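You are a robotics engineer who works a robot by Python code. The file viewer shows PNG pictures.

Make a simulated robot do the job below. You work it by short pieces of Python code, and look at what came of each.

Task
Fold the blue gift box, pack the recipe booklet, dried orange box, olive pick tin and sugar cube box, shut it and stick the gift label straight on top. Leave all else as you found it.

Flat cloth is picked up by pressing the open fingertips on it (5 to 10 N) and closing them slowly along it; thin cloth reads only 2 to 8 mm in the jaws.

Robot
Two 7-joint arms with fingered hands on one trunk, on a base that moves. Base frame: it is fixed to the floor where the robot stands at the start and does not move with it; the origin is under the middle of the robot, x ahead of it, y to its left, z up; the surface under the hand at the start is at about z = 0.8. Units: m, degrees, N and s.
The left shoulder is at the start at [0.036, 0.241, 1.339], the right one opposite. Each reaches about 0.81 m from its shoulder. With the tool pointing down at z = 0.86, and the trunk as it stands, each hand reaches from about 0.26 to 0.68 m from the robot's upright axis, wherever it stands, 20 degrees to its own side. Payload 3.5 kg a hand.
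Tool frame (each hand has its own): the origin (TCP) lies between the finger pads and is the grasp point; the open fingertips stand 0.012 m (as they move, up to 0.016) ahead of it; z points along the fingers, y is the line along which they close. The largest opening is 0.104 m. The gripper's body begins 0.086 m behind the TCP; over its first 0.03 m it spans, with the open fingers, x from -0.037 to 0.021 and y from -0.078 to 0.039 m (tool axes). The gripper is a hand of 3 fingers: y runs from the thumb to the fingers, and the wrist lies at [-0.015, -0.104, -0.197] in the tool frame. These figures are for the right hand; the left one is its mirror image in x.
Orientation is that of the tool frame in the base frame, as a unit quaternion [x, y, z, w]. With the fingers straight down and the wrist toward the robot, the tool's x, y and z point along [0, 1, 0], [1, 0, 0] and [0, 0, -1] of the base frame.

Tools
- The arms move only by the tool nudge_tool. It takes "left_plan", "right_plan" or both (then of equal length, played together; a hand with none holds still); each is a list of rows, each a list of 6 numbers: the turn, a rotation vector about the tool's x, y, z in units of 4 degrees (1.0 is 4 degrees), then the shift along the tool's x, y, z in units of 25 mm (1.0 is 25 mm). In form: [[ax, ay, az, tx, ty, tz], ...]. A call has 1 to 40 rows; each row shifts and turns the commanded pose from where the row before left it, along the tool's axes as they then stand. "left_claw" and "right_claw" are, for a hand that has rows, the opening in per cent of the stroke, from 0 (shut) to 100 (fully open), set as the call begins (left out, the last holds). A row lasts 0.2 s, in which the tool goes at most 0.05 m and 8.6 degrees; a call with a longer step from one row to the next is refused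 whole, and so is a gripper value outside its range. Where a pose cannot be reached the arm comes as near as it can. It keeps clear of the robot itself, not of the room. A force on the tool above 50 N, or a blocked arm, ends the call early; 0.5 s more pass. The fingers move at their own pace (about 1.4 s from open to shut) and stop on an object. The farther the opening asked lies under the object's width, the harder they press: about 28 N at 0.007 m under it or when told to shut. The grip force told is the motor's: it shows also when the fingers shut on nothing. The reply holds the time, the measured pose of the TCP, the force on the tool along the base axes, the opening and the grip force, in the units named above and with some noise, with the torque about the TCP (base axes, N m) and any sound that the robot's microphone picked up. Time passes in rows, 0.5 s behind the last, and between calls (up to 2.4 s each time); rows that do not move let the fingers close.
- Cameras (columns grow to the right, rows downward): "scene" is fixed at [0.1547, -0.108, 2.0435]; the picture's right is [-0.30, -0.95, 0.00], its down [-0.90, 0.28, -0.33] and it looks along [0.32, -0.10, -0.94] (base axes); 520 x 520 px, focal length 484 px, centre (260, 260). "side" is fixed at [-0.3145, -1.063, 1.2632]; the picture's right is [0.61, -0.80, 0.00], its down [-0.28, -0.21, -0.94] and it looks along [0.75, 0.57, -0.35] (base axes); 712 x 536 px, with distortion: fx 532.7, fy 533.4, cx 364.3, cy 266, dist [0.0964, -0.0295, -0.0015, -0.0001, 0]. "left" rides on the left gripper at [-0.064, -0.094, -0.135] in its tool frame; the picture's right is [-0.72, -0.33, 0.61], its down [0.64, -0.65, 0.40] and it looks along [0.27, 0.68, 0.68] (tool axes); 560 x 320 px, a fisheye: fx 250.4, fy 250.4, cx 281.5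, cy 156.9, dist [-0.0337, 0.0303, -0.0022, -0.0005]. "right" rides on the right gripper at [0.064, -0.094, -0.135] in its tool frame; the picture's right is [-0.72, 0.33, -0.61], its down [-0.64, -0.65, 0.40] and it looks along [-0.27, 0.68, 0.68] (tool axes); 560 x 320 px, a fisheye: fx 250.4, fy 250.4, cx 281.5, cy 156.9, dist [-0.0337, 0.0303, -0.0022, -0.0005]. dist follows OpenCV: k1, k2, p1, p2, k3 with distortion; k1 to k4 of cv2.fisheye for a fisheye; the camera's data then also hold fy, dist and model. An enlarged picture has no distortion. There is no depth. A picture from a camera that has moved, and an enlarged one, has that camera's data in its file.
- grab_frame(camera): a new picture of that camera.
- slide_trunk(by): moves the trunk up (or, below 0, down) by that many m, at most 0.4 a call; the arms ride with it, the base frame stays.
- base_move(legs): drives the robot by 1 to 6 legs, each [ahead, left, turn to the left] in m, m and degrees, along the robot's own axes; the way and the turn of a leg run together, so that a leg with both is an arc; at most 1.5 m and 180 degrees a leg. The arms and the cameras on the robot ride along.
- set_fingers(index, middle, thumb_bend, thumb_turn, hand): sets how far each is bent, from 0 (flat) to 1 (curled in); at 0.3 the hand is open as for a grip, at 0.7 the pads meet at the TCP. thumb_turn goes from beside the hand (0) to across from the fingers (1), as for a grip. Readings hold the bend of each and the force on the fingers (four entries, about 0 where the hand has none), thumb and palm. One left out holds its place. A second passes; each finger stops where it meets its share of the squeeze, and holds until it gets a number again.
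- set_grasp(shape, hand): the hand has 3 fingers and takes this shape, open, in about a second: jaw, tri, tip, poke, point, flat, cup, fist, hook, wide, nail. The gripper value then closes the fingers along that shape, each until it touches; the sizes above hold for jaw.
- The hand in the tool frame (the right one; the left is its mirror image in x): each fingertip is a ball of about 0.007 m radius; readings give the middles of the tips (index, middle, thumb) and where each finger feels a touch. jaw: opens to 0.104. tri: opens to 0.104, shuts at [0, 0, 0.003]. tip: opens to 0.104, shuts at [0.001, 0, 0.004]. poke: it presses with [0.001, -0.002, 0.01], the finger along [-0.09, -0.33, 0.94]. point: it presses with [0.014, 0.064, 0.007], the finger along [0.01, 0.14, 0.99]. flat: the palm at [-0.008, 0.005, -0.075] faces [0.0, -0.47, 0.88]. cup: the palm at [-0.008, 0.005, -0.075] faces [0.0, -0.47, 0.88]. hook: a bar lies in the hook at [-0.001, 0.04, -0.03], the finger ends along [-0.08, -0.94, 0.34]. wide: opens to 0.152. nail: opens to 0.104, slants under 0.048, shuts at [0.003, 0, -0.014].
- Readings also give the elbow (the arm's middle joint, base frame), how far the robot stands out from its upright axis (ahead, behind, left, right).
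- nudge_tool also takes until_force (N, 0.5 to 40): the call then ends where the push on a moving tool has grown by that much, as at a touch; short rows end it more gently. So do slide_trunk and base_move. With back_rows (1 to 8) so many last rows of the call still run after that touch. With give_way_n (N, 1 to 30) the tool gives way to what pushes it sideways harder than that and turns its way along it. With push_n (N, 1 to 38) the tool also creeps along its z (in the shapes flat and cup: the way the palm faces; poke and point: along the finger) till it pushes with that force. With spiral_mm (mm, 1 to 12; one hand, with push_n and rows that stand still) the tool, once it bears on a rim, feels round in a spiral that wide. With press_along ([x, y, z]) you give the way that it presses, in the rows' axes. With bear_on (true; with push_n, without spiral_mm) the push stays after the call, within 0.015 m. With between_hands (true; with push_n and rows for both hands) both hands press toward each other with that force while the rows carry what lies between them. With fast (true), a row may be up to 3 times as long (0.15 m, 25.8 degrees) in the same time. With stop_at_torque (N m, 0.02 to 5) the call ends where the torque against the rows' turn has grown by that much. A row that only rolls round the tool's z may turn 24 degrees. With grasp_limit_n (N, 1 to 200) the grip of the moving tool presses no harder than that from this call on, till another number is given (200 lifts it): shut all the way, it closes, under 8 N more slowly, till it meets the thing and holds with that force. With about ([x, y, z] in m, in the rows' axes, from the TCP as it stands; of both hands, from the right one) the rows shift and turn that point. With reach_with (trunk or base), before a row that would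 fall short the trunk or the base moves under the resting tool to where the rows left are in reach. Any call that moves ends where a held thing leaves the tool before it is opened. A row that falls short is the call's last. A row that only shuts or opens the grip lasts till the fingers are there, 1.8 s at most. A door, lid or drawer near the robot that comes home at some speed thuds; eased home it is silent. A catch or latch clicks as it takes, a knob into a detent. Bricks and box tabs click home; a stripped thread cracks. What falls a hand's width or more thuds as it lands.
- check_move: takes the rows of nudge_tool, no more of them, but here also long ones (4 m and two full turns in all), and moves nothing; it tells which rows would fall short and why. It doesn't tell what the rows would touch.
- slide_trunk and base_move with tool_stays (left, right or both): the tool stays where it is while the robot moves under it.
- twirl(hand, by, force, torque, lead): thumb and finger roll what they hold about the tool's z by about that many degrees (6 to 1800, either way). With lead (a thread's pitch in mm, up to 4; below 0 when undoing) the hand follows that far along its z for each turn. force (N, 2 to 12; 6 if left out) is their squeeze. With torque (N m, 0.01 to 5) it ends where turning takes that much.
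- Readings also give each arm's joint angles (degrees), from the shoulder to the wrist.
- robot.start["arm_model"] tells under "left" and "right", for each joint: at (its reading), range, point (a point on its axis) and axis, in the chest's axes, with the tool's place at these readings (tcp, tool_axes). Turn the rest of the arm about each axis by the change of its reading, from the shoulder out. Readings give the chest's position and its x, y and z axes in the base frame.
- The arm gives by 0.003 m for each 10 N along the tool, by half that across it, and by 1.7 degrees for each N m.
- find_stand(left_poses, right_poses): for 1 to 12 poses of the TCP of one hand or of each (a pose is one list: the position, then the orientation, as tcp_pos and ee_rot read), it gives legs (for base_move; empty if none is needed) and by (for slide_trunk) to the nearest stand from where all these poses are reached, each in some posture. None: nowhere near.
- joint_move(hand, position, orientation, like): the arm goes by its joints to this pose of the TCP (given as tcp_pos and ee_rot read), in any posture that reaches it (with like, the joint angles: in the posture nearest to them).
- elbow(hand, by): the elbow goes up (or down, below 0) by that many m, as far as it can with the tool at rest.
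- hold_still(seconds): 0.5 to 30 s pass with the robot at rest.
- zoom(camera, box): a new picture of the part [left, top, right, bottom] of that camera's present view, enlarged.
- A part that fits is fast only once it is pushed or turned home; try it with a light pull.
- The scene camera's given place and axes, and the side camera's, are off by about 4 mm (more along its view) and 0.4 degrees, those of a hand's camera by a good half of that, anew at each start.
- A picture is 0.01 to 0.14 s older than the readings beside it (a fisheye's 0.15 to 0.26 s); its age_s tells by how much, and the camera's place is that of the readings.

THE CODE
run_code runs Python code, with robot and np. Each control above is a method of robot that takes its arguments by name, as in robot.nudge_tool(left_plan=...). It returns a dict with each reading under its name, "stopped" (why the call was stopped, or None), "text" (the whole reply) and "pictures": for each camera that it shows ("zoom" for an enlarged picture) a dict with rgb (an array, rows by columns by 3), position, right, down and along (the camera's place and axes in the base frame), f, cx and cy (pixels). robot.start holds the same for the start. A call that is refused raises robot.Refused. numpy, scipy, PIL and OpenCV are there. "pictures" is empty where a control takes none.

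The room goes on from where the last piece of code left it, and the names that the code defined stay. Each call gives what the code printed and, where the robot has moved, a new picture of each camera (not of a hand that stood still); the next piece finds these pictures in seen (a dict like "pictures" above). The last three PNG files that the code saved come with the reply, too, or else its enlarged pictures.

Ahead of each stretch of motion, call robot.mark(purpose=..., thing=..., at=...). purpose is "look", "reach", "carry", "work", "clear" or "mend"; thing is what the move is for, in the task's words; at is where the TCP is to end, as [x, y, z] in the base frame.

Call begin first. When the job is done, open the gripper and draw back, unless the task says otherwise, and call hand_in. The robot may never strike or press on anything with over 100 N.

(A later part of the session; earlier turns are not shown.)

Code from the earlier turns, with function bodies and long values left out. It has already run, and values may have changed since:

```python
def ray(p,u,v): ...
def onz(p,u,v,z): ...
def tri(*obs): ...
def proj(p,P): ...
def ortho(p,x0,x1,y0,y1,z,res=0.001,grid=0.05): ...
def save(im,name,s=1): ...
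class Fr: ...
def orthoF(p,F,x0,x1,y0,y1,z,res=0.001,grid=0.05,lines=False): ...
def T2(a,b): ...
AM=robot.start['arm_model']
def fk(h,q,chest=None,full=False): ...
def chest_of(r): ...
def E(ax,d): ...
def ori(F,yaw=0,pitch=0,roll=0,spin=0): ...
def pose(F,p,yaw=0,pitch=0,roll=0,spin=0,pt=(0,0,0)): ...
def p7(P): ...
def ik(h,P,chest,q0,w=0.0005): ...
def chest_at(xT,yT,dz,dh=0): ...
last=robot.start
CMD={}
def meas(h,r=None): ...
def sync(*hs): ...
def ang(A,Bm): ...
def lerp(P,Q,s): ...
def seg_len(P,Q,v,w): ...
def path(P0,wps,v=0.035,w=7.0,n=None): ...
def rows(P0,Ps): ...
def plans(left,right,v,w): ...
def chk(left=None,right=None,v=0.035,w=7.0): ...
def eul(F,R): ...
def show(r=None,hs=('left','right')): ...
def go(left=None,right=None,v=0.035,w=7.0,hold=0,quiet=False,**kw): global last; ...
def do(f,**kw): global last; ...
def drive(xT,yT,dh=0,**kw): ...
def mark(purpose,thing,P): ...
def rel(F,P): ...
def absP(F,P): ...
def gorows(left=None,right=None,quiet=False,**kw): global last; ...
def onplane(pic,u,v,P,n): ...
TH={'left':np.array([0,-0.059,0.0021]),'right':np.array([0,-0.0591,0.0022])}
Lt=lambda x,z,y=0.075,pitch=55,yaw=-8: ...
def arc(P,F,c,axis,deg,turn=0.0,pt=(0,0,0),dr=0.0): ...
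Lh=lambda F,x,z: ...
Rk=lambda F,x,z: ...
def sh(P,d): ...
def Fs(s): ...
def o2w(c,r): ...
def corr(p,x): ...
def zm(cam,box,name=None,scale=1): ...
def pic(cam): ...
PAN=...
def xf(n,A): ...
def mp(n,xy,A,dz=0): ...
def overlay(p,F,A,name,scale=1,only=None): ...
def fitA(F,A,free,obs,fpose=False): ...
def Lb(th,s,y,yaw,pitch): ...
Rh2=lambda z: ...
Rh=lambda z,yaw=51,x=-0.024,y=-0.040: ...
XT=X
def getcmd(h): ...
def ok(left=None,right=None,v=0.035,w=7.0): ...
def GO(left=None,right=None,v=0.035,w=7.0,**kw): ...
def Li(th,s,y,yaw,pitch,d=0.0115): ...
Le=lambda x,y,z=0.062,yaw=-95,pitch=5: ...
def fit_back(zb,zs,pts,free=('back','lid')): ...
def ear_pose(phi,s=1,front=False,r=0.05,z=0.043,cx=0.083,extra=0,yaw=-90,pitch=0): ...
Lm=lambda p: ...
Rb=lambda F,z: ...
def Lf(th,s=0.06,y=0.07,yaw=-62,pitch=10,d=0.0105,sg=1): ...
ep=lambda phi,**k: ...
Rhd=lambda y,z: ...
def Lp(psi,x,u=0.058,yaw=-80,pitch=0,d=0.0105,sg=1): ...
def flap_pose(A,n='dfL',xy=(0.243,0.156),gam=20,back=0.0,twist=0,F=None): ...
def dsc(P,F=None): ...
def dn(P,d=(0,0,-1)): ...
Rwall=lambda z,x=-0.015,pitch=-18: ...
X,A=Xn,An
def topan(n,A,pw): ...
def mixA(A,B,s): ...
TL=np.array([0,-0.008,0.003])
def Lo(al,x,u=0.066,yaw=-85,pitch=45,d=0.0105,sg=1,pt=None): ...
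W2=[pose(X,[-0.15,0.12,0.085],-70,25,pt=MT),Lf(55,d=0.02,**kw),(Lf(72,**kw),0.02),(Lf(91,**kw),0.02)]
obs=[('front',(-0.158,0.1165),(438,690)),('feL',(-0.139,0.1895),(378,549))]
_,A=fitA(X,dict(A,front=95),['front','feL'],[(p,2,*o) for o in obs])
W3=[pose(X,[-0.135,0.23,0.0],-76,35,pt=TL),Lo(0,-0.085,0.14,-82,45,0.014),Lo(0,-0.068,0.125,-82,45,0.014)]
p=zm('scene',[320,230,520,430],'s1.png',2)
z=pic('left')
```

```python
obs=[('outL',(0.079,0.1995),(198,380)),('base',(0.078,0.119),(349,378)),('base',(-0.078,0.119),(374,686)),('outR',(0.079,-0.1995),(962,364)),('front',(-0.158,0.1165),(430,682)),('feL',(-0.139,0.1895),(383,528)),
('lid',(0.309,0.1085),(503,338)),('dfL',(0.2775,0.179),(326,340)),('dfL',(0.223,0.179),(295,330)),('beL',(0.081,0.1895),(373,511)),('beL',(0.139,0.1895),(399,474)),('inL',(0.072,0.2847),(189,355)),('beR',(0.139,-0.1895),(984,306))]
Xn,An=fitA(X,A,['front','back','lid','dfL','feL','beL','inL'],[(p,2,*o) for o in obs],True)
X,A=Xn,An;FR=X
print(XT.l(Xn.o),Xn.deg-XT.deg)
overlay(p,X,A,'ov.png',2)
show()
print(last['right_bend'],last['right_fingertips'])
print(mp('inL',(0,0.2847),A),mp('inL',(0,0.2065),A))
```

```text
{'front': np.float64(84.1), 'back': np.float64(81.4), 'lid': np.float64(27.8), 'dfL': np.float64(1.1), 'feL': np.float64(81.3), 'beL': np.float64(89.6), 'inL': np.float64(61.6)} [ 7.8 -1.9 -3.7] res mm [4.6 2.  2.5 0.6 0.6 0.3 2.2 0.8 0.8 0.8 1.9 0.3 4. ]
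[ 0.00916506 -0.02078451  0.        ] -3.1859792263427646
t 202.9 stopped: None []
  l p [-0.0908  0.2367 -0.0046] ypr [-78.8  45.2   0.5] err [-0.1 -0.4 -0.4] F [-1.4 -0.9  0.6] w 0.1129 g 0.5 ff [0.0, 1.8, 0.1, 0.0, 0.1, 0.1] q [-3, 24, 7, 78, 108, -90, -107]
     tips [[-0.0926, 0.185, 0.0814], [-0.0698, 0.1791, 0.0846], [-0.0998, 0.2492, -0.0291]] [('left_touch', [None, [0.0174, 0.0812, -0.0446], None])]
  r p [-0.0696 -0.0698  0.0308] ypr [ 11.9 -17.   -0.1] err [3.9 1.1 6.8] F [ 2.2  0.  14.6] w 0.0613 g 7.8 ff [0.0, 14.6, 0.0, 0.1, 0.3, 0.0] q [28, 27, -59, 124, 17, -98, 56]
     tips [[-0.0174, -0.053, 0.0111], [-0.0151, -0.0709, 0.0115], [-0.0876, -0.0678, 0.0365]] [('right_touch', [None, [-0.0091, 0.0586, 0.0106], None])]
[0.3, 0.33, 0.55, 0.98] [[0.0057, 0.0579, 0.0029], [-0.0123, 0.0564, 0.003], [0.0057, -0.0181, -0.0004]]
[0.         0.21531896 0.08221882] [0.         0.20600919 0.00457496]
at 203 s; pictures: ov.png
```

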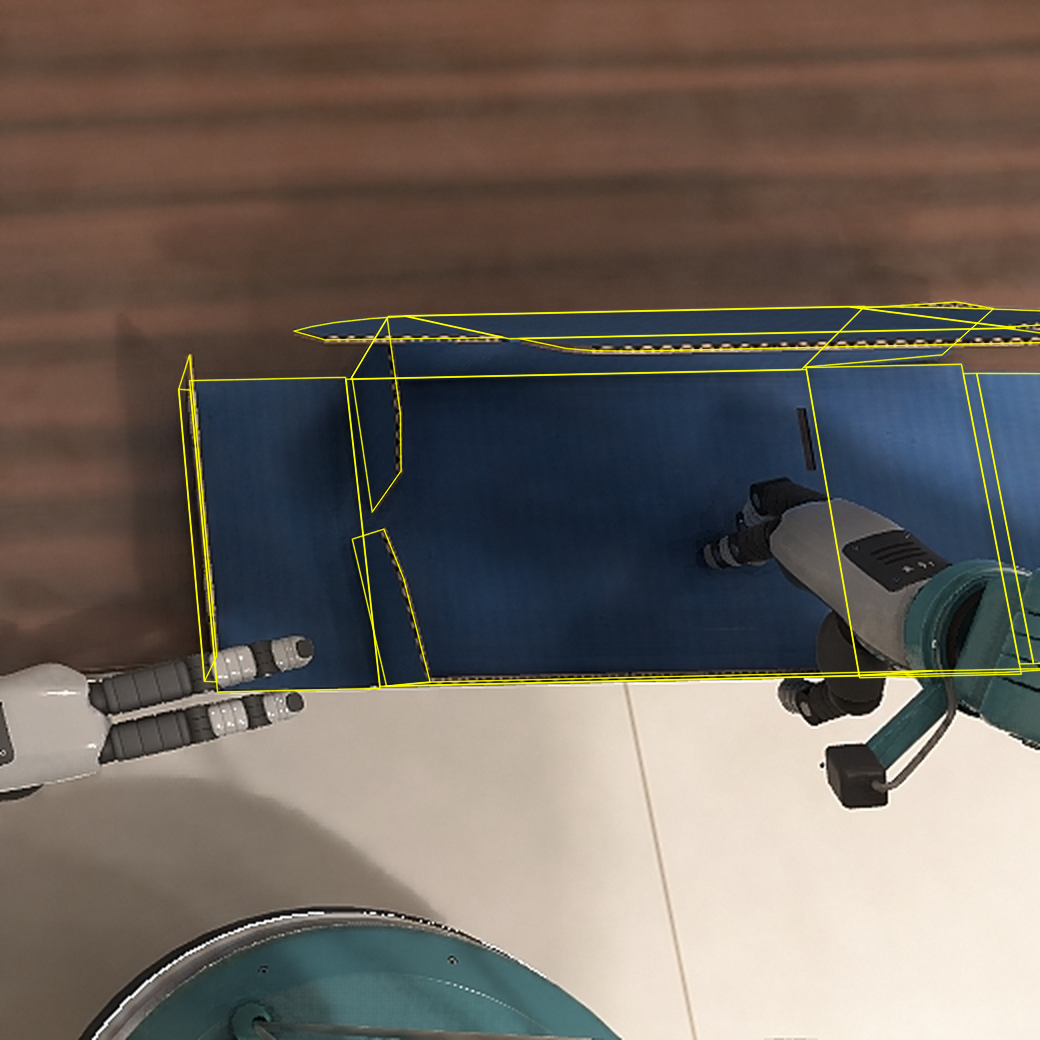

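```python
def Lin(al,fold,pitch,x=-0.025,u=0.2625,roll=12,sg=1,yaw=-90,back=0):
    s='L' if sg>0 else 'R'
    B=dict(A);B['out'+s]=al;B['sp'+s]=22+(fold-83)*0.25;B['in'+s]=fold-B['sp'+s]
    return pose(X,mp('in'+s,(x,sg*u),B,-0.0015),sg*yaw,pitch,sg*roll,pt=(0,0,0.003+back))
P1=pose(X,[-0.108,0.255,0.055],-82,40)
W5=[pose(X,[-0.07,0.23,0.13],-88,20,6),Lin(0,83,7,back=0.05),(Lin(0,83,7),0.02)]
W6=[Lin(10,92,-4),Lin(22,100,-16),Lin(45,98,-32),Lin(62,88,-38),Lin(78,80,-40)]
print(ok(left=[P1]+W5+W6,v=0.05,w=8.5))
q=last['left_joint angles']
for P in [P1]+W5+W6:
    q,e,ea,pts=ik('left',P,chest_of(last),q);print(X.l(P[0]).round(3),q.round(),round(e,4),round(ea,1),[X.l(np.array(t)).round(2).tolist() for t in pts[3:6:2]])
print(AM['left']['range'])
```

```text
True
[-0.108  0.255  0.055] [ -9.  31.  11.  96. 109. -90. -94.] 0.0 0.0 [[-0.39, 0.4, 0.18], [-0.12, 0.46, 0.14]]
[-0.07  0.23  0.13] [  1.  37.   6. 119.  93. -87. -68.] 0.0 0.0 [[-0.35, 0.43, 0.2], [-0.08, 0.4, 0.28]]
[-0.036  0.221  0.111] [  9.  36.  -4. 121.  77. -87. -65.] 0.0 0.0 [[-0.31, 0.42, 0.19], [-0.06, 0.35, 0.29]]
Traceback (most recent call last):
  File "code89", line 12, in <module>
    q,e,ea,pts=ik('left',P,chest_of(last),q);print(X.l(P[0]).round(3),q.round(),round(e,4),round(ea,1),[X.l(np.array(t)).round(2).tolist() for t in pts[3:6:2]])
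               ~~^^^^^^^^^^^^^^^^^^^^^^^^^^^
  File "code9", line 16, in ik
    s=least_squares(f,q0,bounds=(rg[:,0],rg[:,1]),x_scale=50,max_nfev=60)
  File "code9", line 15, in f
    return np.r_[(p-P[0])*10,Rot.from_matrix(R@P[1].T).as_rotvec()*2,(q-q0)*w*0.1]
                  ~^~~~~
ValueError: setting an array element with a sequence. The requested array has an inhomogeneous shape after 2 dimensions. The detected shape was (2, 3) + inhomogeneous part.
at 203 s; pictures: scene, side
```

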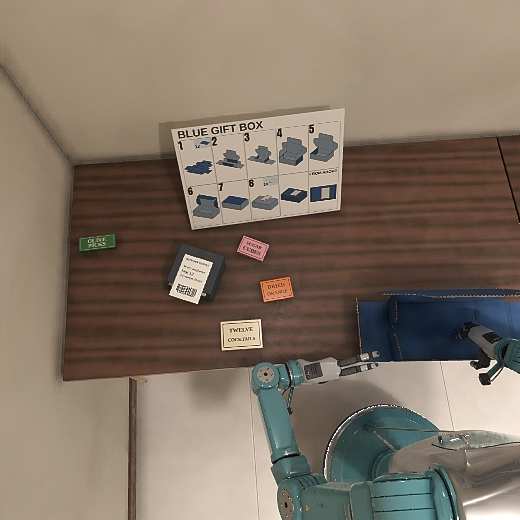

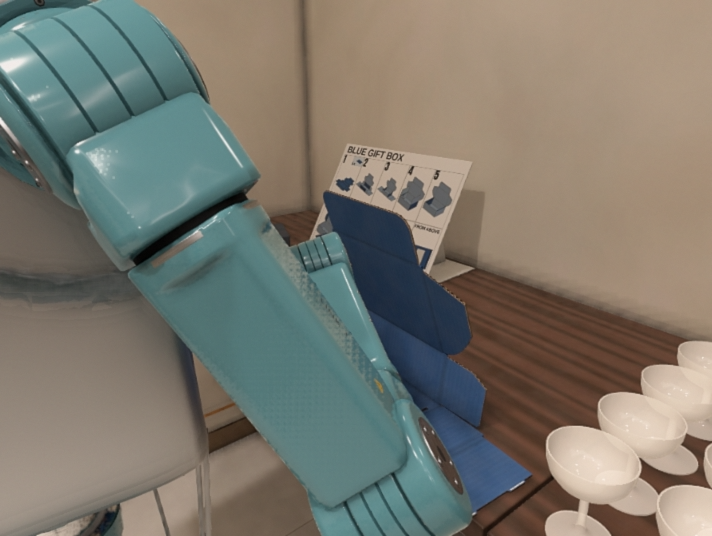

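```python
mark('mend','blue gift box (left inner wall)',Lin(0,83,7))
GO(left=[P1],quiet=True)
GO(left=W5[:2],left_claw=50,v=0.025,hold=1)
print(last['left_fingertips'])
p=zm('scene',[320,230,520,430],'s1.png',2)
overlay(p,X,A,'ov.png',2)
z=pic('left');overlay(z,X,A,'l.png',2,only=['inL','outL','dfL','beL','feL'])
```

```text
t 205.8 stopped: None []
  l p [-0.0343  0.2203  0.111 ] ypr [-90.    7.1  11.8] err [ 1.7 -0.3 -0.5] F [ 0.8  0.8 -1.3] w 0.0521 g 0.1 ff [0.0, 0.1, 0.1, 0.0, 0.0, 0.0] q [10, 39, -7, 120, 78, -83, -65]
     tips [[-0.0396, 0.1867, 0.1106], [-0.0229, 0.1868, 0.1141], [-0.0334, 0.2538, 0.1037]] []
[[-0.0061, 0.0333, 0.0034], [0.0109, 0.0337, 0.0034], [0.0002, -0.0341, 0.0032]]
at 206 s; pictures: scene, left, side, s1.png, ov.png, l.png
```

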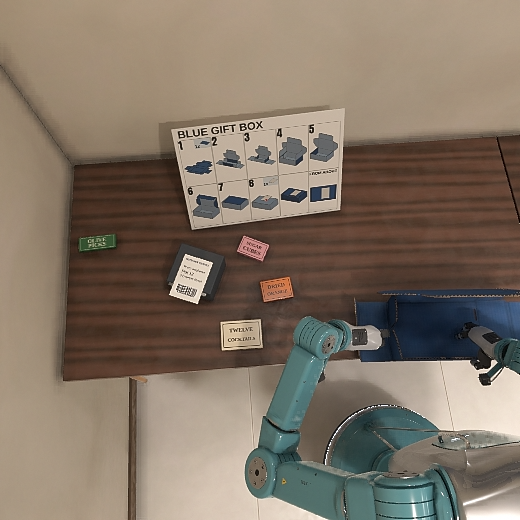

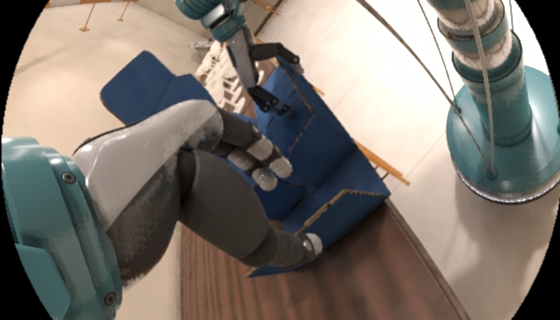

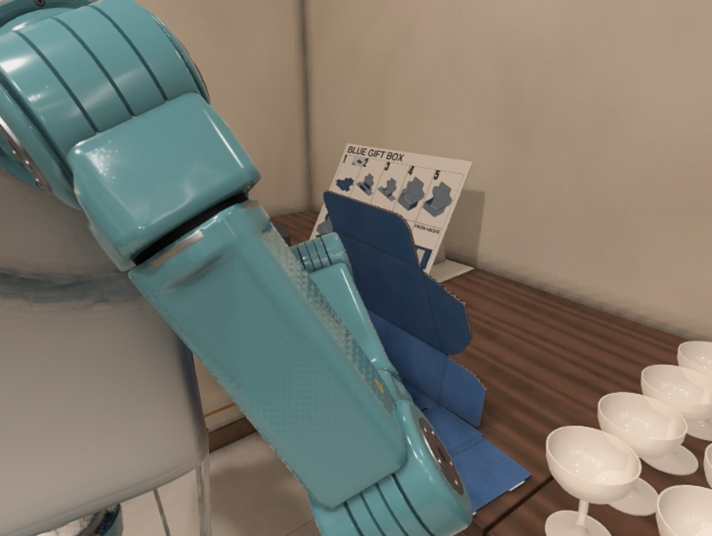

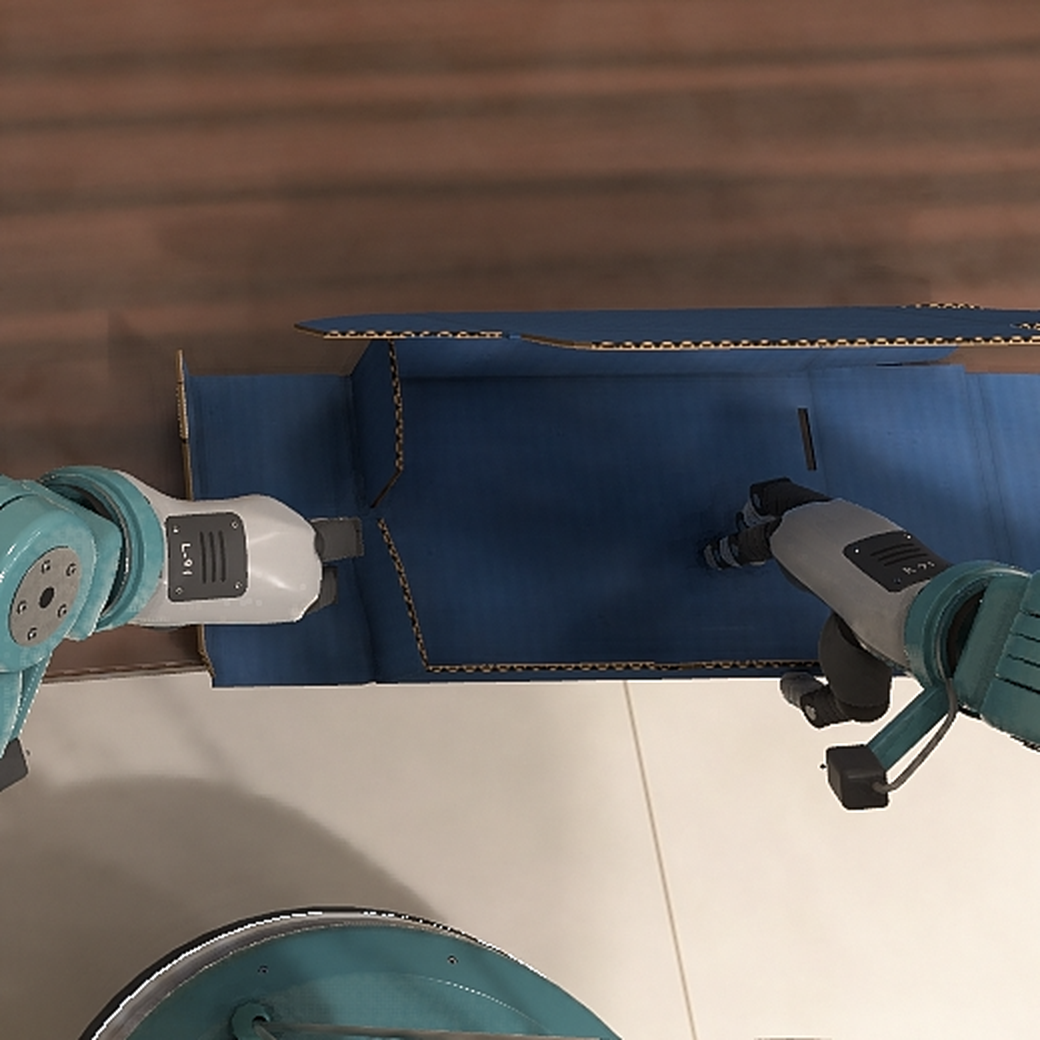

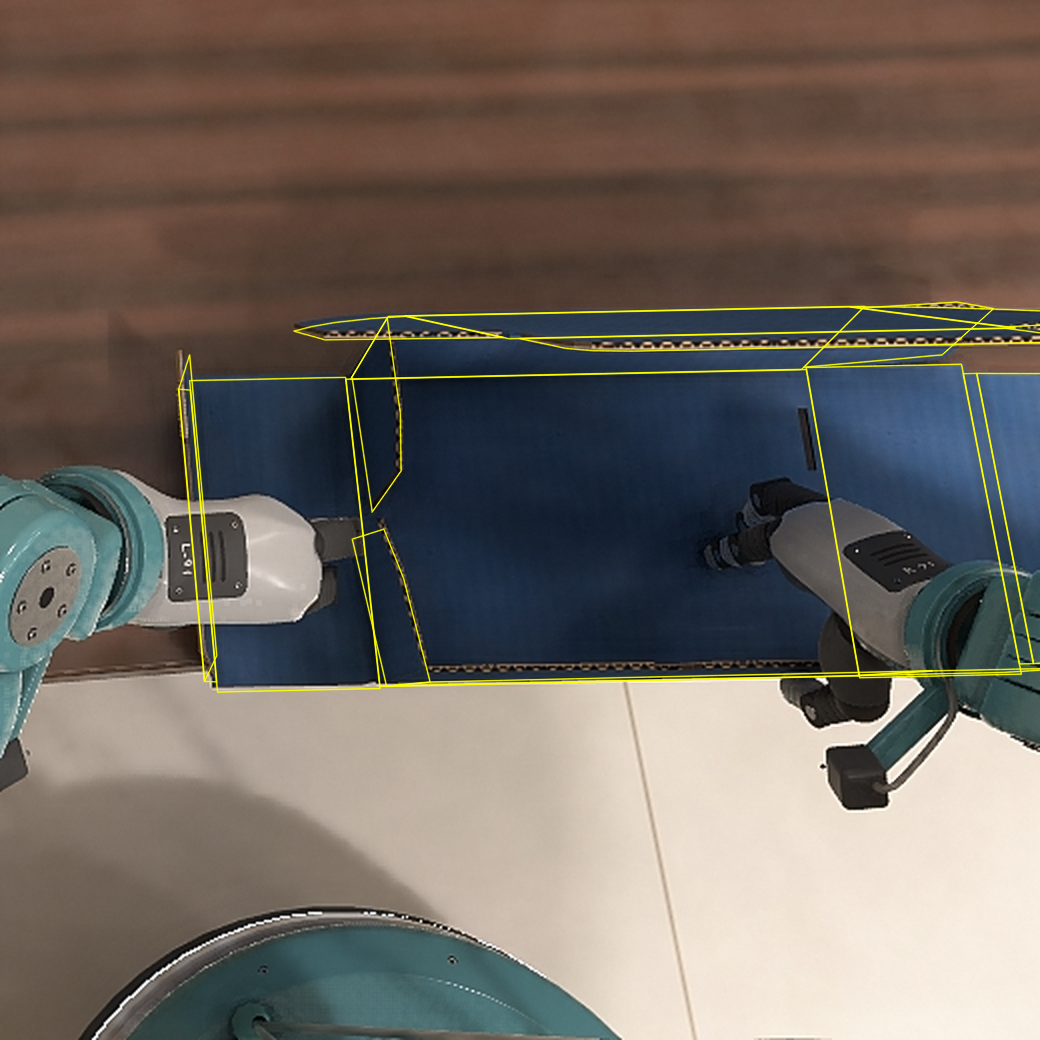

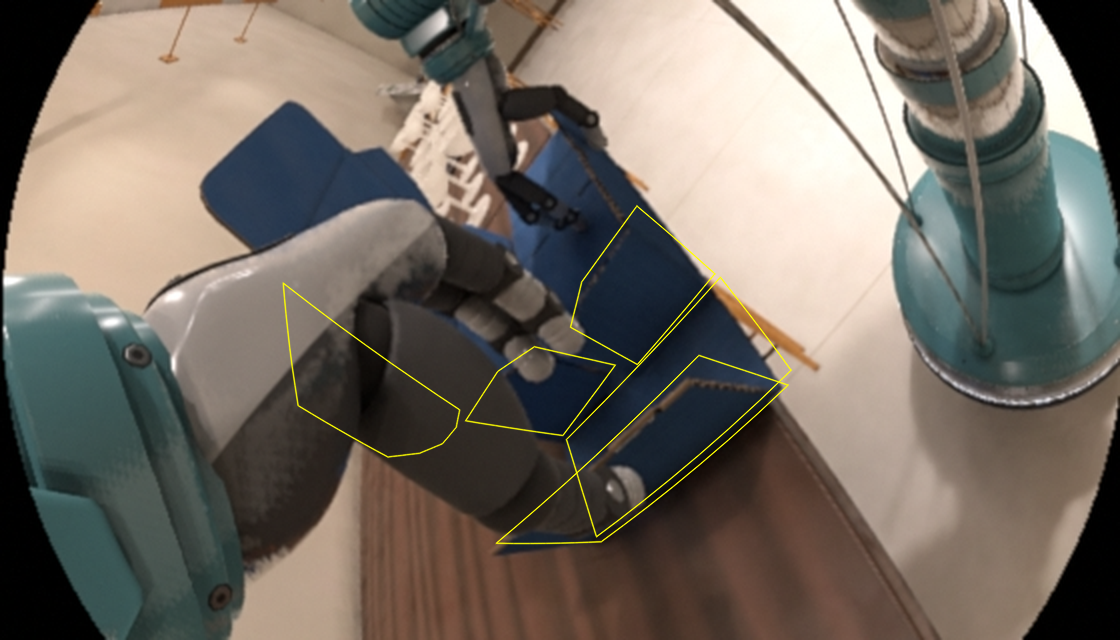

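```python
obs=[('outL',(-0.079,0.1995),(215,686)),('base',(0.078,0.119),(349,375)),('base',(-0.078,0.119),(374,683)),('outR',(0.079,-0.1995),(963,365)),('front',(-0.158,0.1165),(427,669)),('feL',(-0.139,0.1895),(381,521)),
('lid',(0.309,0.1085),(503,334)),('dfL',(0.2775,0.179),(327,335)),('dfL',(0.223,0.179),(296,325)),('beL',(0.081,0.1895),(373,507)),('beL',(0.139,0.1895),(399,470)),('inL',(0.072,0.2847),(179,351)),('beR',(0.139,-0.1895),(986,307))]
X,A=fitA(X,A,['front','back','lid','dfL','feL','beL','inL'],[(p,2,*o) for o in obs],True);FR=X
f0=A['spL']+A['inL'];print(f0)
G=Lin(0,f0,9)
W6=[Lin(10,90,-3),Lin(22,100,-16),Lin(45,98,-32),Lin(62,88,-38),Lin(78,80,-40)]
mark('reach','blue gift box (left inner wall)',G)
c=getcmd('right');CMD['right']=c
gorows(right=[c]*3,push_n=20,bear_on=True,press_along=dn(c));CMD['right']=getcmd('right')
GO(left=[(G,0.025)],left_claw=25)
gorows(left=[G],left_claw=0,grasp_limit_n=14)
mark('work','blue gift box (left side wall)',W6[-1])
GO(left=W6[:3],v=0.012,w=5)
show(hs=('right',))
p=zm('scene',[320,230,520,430],'s1.png',2)
z=pic('right');save(z['rgb'],'r.png',2)
```

```text
{'front': np.float64(86.7), 'back': np.float64(81.5), 'lid': np.float64(27.6), 'dfL': np.float64(0.9), 'feL': np.float64(81.9), 'beL': np.float64(90.1), 'inL': np.float64(58.2)} [ 1.   0.5 -0.3] res mm [0.6 2.1 1.4 1.1 0.6 0.6 1.8 1.6 1.5 1.  1.5 0.3 3.2]
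79.82588661197164
t 206.6 stopped: None []
  r p [-0.0701 -0.0706  0.0295] ypr [ 12.2 -16.5  -0.1] err [0. 0. 0.] F [-0.8 -2.4 18.8] w 0.0609 g 10.3 ff [0.0, 18.6, 0.0, 0.1, 1.8, 0.0] q [28, 27, -60, 124, 17, -98, 56]
     tips [[-0.0178, -0.0534, 0.0102], [-0.0155, -0.0713, 0.0106], [-0.0856, -0.0677, 0.0399]] [('right_touch', [None, [-0.0093, 0.0578, 0.0113], [0.0055, -0.011, -0.0073]])]
t 207.6 stopped: None []
  l p [-0.025   0.2199  0.0613] ypr [-89.9   8.7  12. ] err [ 0.6  2.1 -1. ] F [-0.9 -0.2  1.2] w 0.0294 g 0.7 ff [0.1, 0.0, 0.0, 0.1, 0.0, 0.0] q [9, 36, -9, 111, 78, -78, -74]
     tips [[-0.0304, 0.1979, 0.06], [-0.0133, 0.1988, 0.0622], [-0.0244, 0.2415, 0.0549]] []
t 209.7 stopped: None []
  l p [-0.025   0.2195  0.0616] ypr [-89.8   8.9  12. ] err [ 0.6  1.6 -0.7] F [ 0.4 -1.4  0.5] w 0.0001 g 13.4 ff [9.8, 3.9, 0.0, 0.0, 12.8, 0.0] q [9, 36, -9, 111, 78, -78, -74]
     tips [[-0.0306, 0.2159, 0.0567], [-0.0141, 0.2161, 0.0612], [-0.0241, 0.2288, 0.0569]] [('left_touch', [[-0.0072, -0.0011, 0.0038], [0.0114, -0.0019, 0.0046], [-0.0005, -0.0052, 0.0016]])]
t 212.0 stopped: None []
  l p [-0.0229  0.1355  0.1036] ypr [-90.  -32.1  12.2] err [2.7 2.7 0.7] F [-1.4  1.1 -1.4] w 0.0001 g 13.9 ff [8.5, 4.5, 0.0, 0.1, 13.6, 0.1] q [41, 22, -52, 119, 40, -109, -34]
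     tips [[-0.0292, 0.1364, 0.0981], [-0.0109, 0.1333, 0.1002], [-0.0219, 0.1456, 0.1061]] [('left_touch', [[-0.006, -0.0023, 0.0042], [0.0118, -0.0016, 0.0029], [0.0002, -0.0048, 0.0031]])]
t 212.0 stopped: None []
  r p [-0.0699 -0.0703  0.0293] ypr [ 12.2 -16.6  -0.2] err [4.2 2.  7.7] F [-0.3 -1.9 19.3] w 0.0611 g 10.9 ff [0.0, 19.6, 0.0, 0.0, 1.8, 0.0] q [28, 27, -60, 124, 16, -98, 56]
     tips [[-0.0177, -0.0532, 0.01], [-0.0153, -0.0711, 0.0104], [-0.0855, -0.0674, 0.0397]] [('right_touch', [None, [-0.0078, 0.0571, 0.011], [0.0054, -0.0106, -0.0083]])]
at 212 s; pictures: scene, left, side, s1.png, r.png
```

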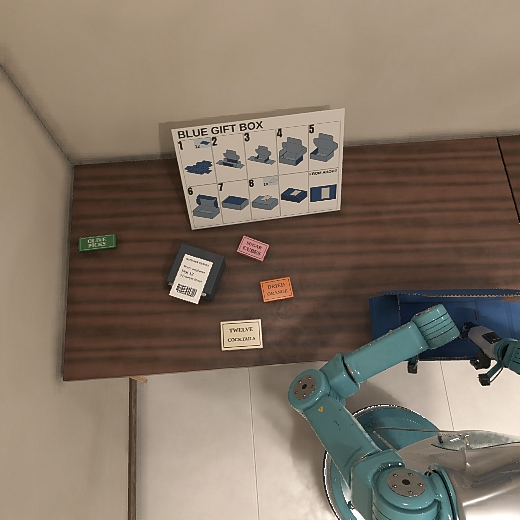

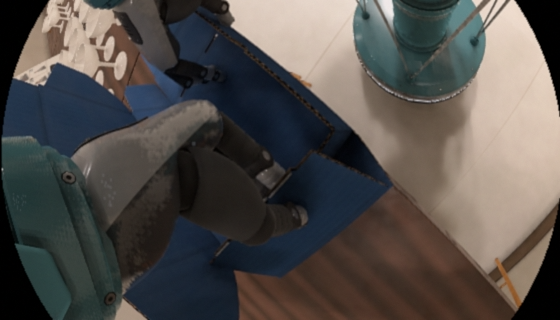

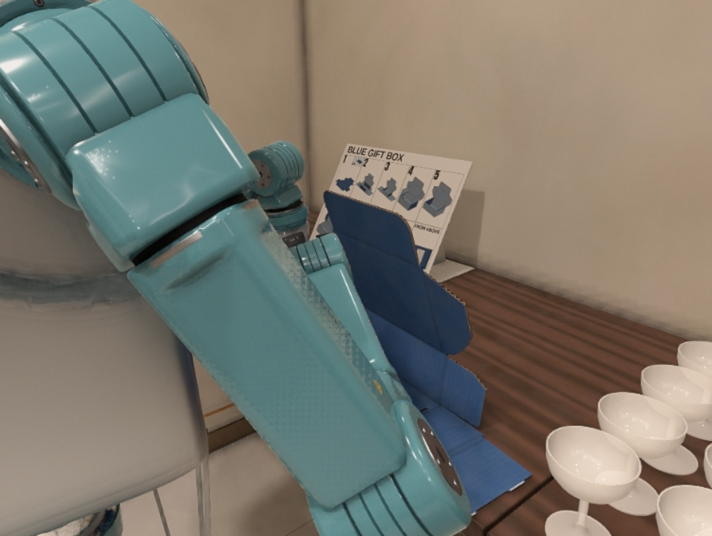

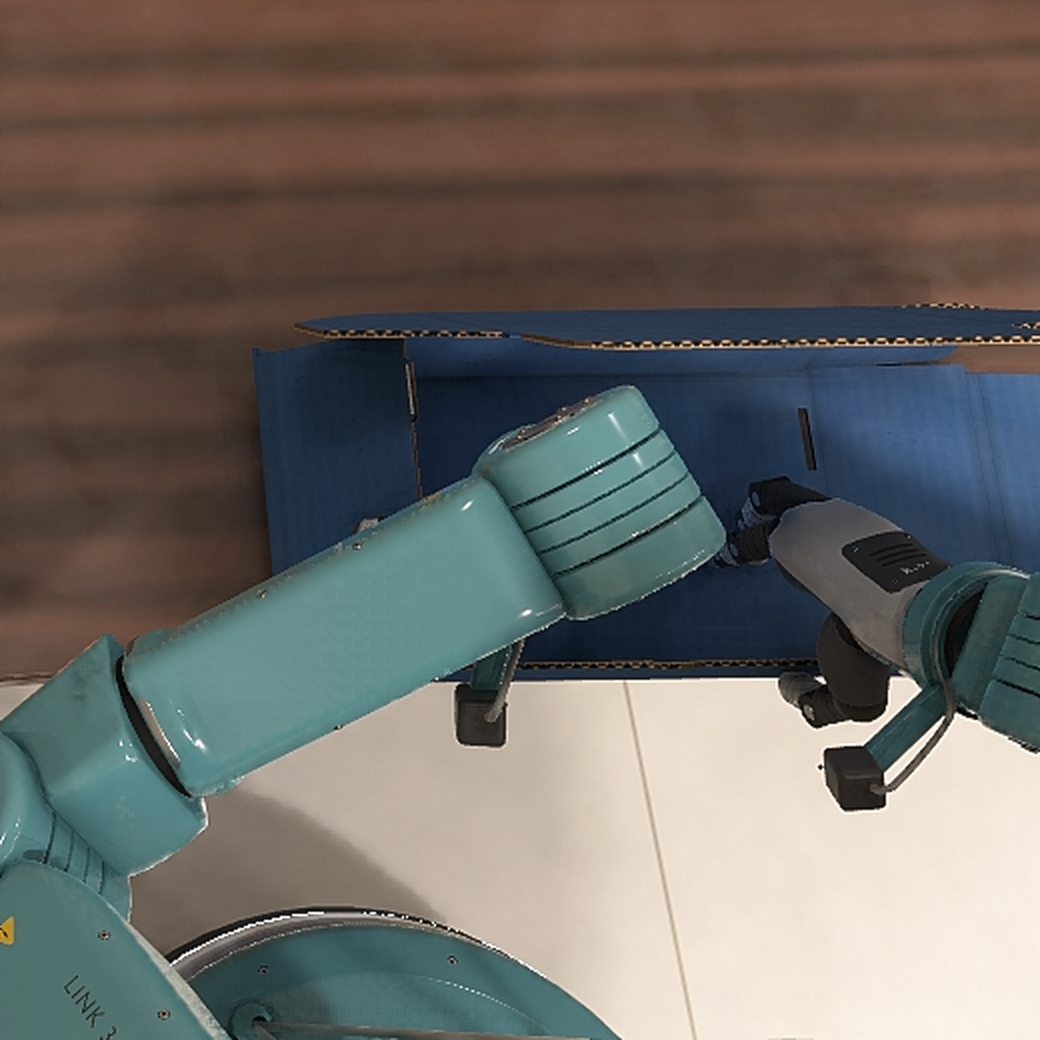

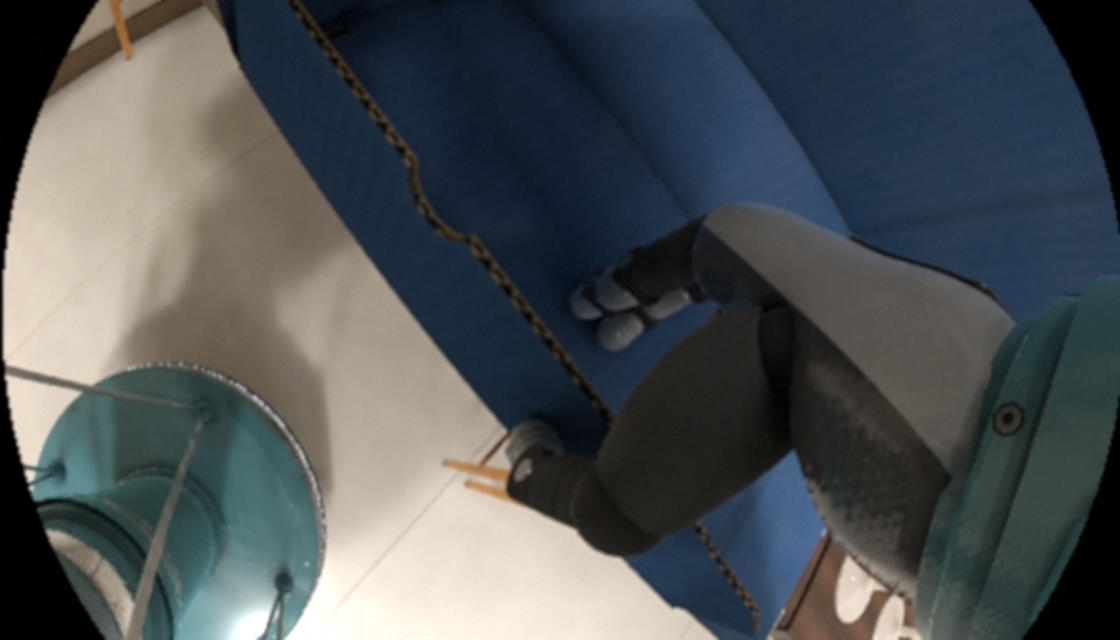

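```python
B=dict(A,outL=45,spL=25.7,inL=72.3)
overlay(p,X,B,'ov0.png',2,only=['inL','outL','spL'])
GO(left=W6[3:],v=0.012,w=5)
show(hs=('right',))
p=zm('scene',[320,230,520,430])
B=dict(A,outL=78,spL=21,inL=59)
overlay(p,X,B,'ov.png',2,only=['inL','outL','spL'])
z=pic('left');overlay(z,X,B,'l.png',2,only=['inL','outL','front'])
```

```text
t 213.3 stopped: None []
  l p [-0.0243  0.0816  0.1147] ypr [-90.1 -40.3  12.1] err [1.3 0.2 2.4] F [0.1 1.9 0.7] w 0.0001 g 13.9 ff [9.7, 4.7, 0.0, 0.0, 16.0, 0.0] q [52, 12, -66, 110, 41, -113, -24]
     tips [[-0.0305, 0.0833, 0.1094], [-0.0123, 0.0799, 0.111], [-0.0233, 0.0913, 0.1186]] [('left_touch', [[-0.0058, -0.003, 0.003], [0.0121, -0.001, 0.0032], [-0.0002, -0.0049, 0.0044]])]
t 213.3 stopped: None []
  r p [-0.0698 -0.0704  0.0293] ypr [ 12.1 -16.5  -0.1] err [4.3 1.9 7.7] F [ 0.2 -2.1 19.6] w 0.0611 g 10.6 ff [0.1, 19.4, 0.1, 0.1, 1.7, 0.0] q [28, 27, -60, 124, 16, -98, 56]
     tips [[-0.0176, -0.0533, 0.0101], [-0.0159, -0.0712, 0.0105], [-0.0853, -0.0675, 0.0397]] [('right_touch', [None, [-0.0076, 0.0569, 0.0116], [0.0045, -0.0106, -0.0087]])]
at 213 s; pictures: scene, left, side, ov0.png, ov.png, l.png
```

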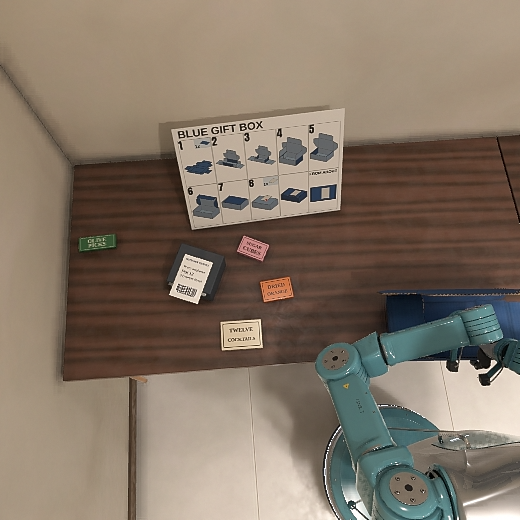

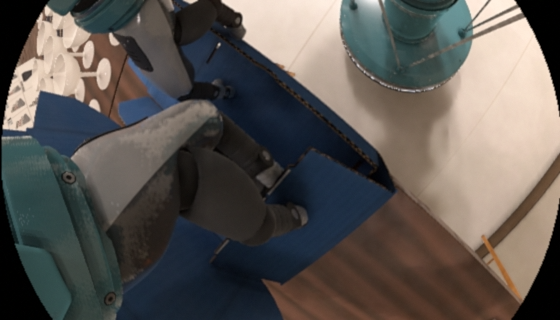

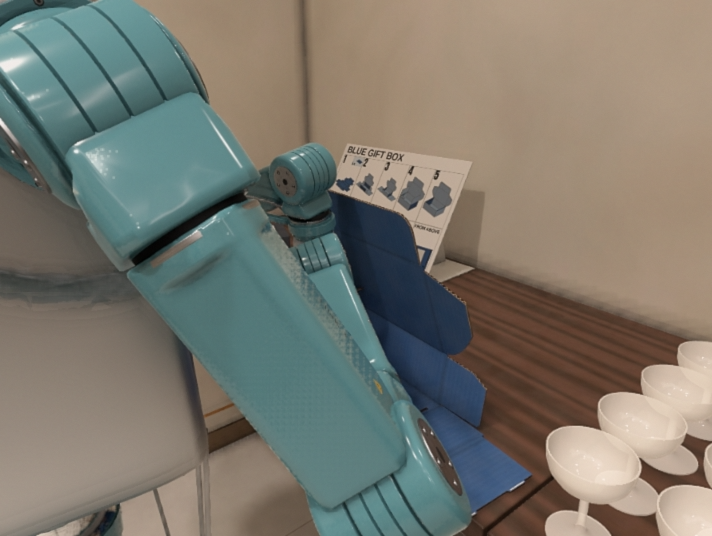

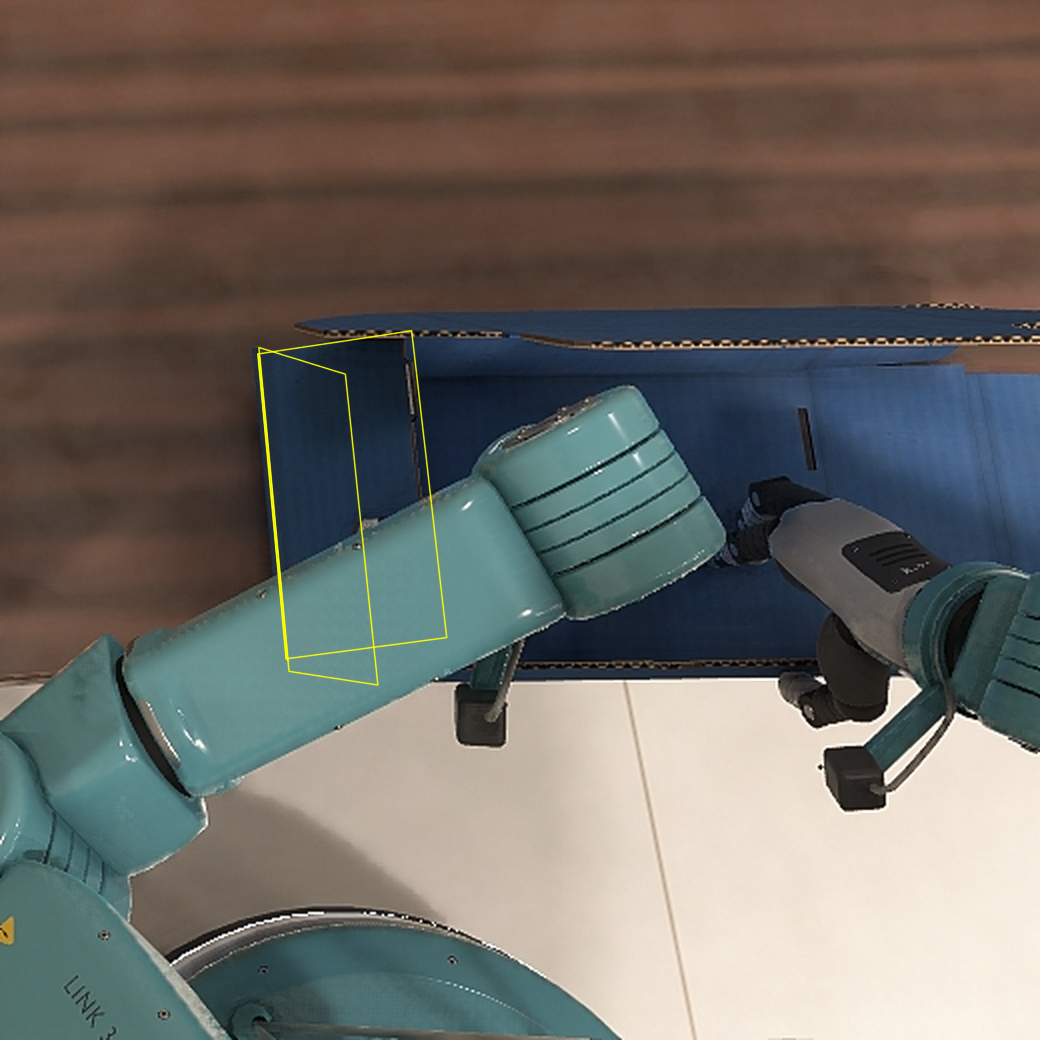

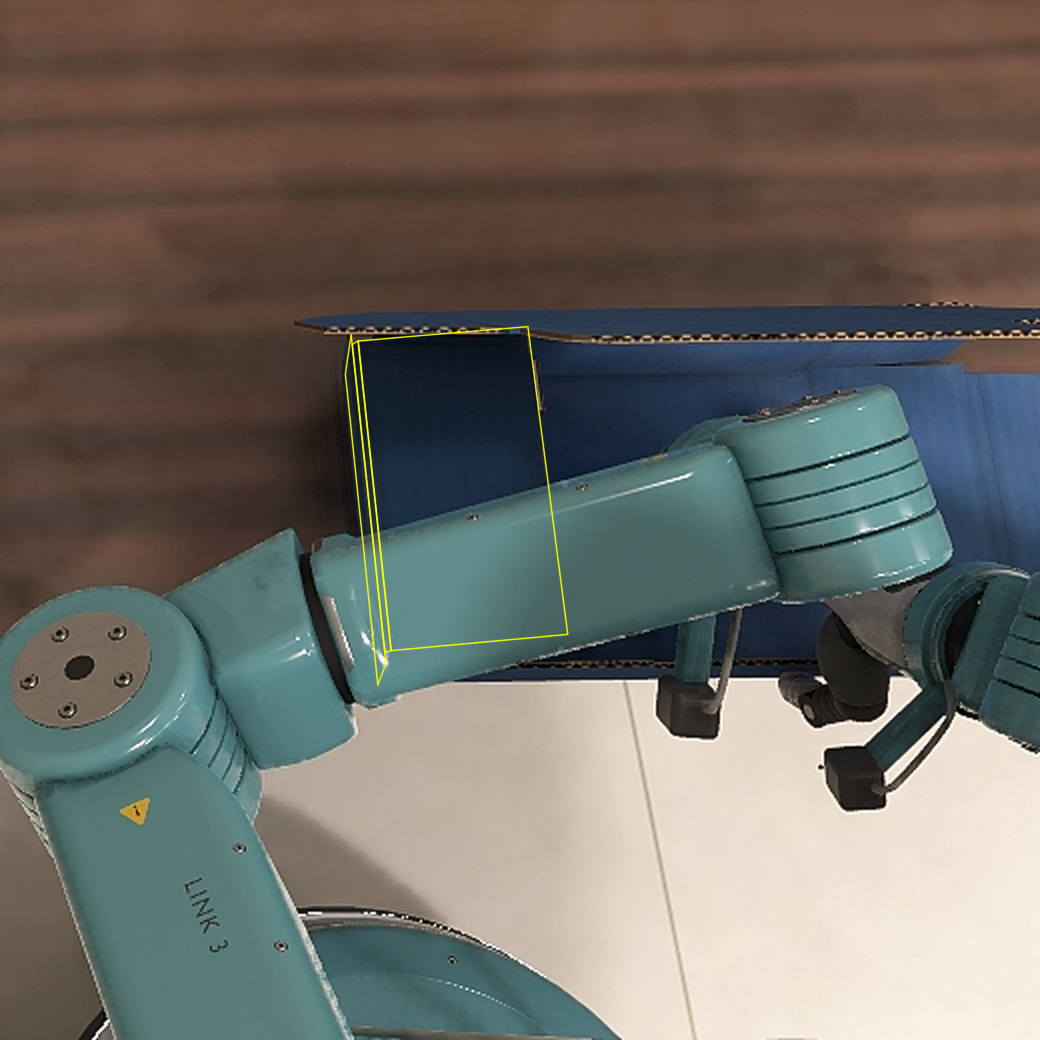

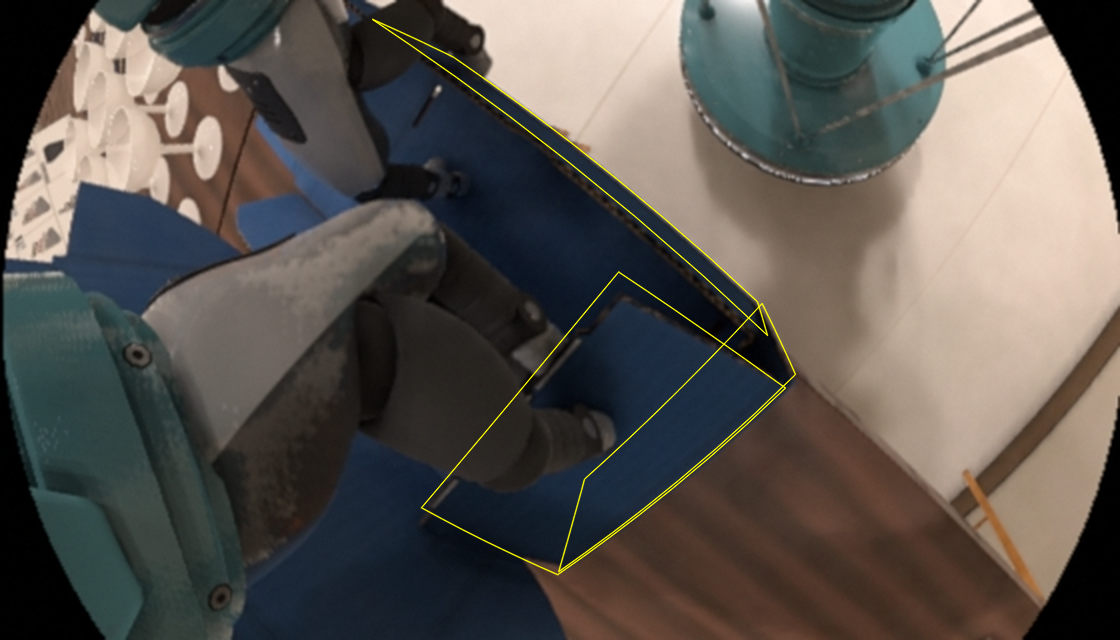

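```python
THL=TH['left']
def Lth(y,z,pitch,x=-0.018,roll=6,w=0.104,sg=1,yaw=-90):
    return pose(X,[x,sg*y,z],sg*yaw,pitch,sg*roll,pt=(0,-(w/2+0.0075),0.003))
W7=[pose(X,[-0.028,0.088,0.135],-90,-25,12),pose(X,[-0.028,0.125,0.165],-90,5,10),Lth(0.215,0.075,48)]
mark('reach','blue gift box (left side wall)',W7[-1])
gorows(left=[CMD['left']],left_claw=100,quiet=True)
GO(left=W7)
p=zm('scene',[320,230,520,430],'s1.png',2)
z=pic('left');save(z['rgb'],'l.png',2)
```

```text
t 218.5 stopped: None []
  l p [-0.0167  0.1782  0.1211] ypr [-90.2  48.1   6.3] err [ 1.6  0.8 -0.1] F [-0.3 -0.2  0.5] w 0.1033 g 0.0 ff [0.0, 0.1, 0.0, 0.0, 0.0, 0.0] q [14, 39, -16, 92, 126, -74, -94]
     tips [[-0.0225, 0.1378, 0.161], [-0.0057, 0.1363, 0.1641], [-0.0161, 0.2165, 0.0751]] []
at 219 s; pictures: scene, left, side, s1.png, l.png
```

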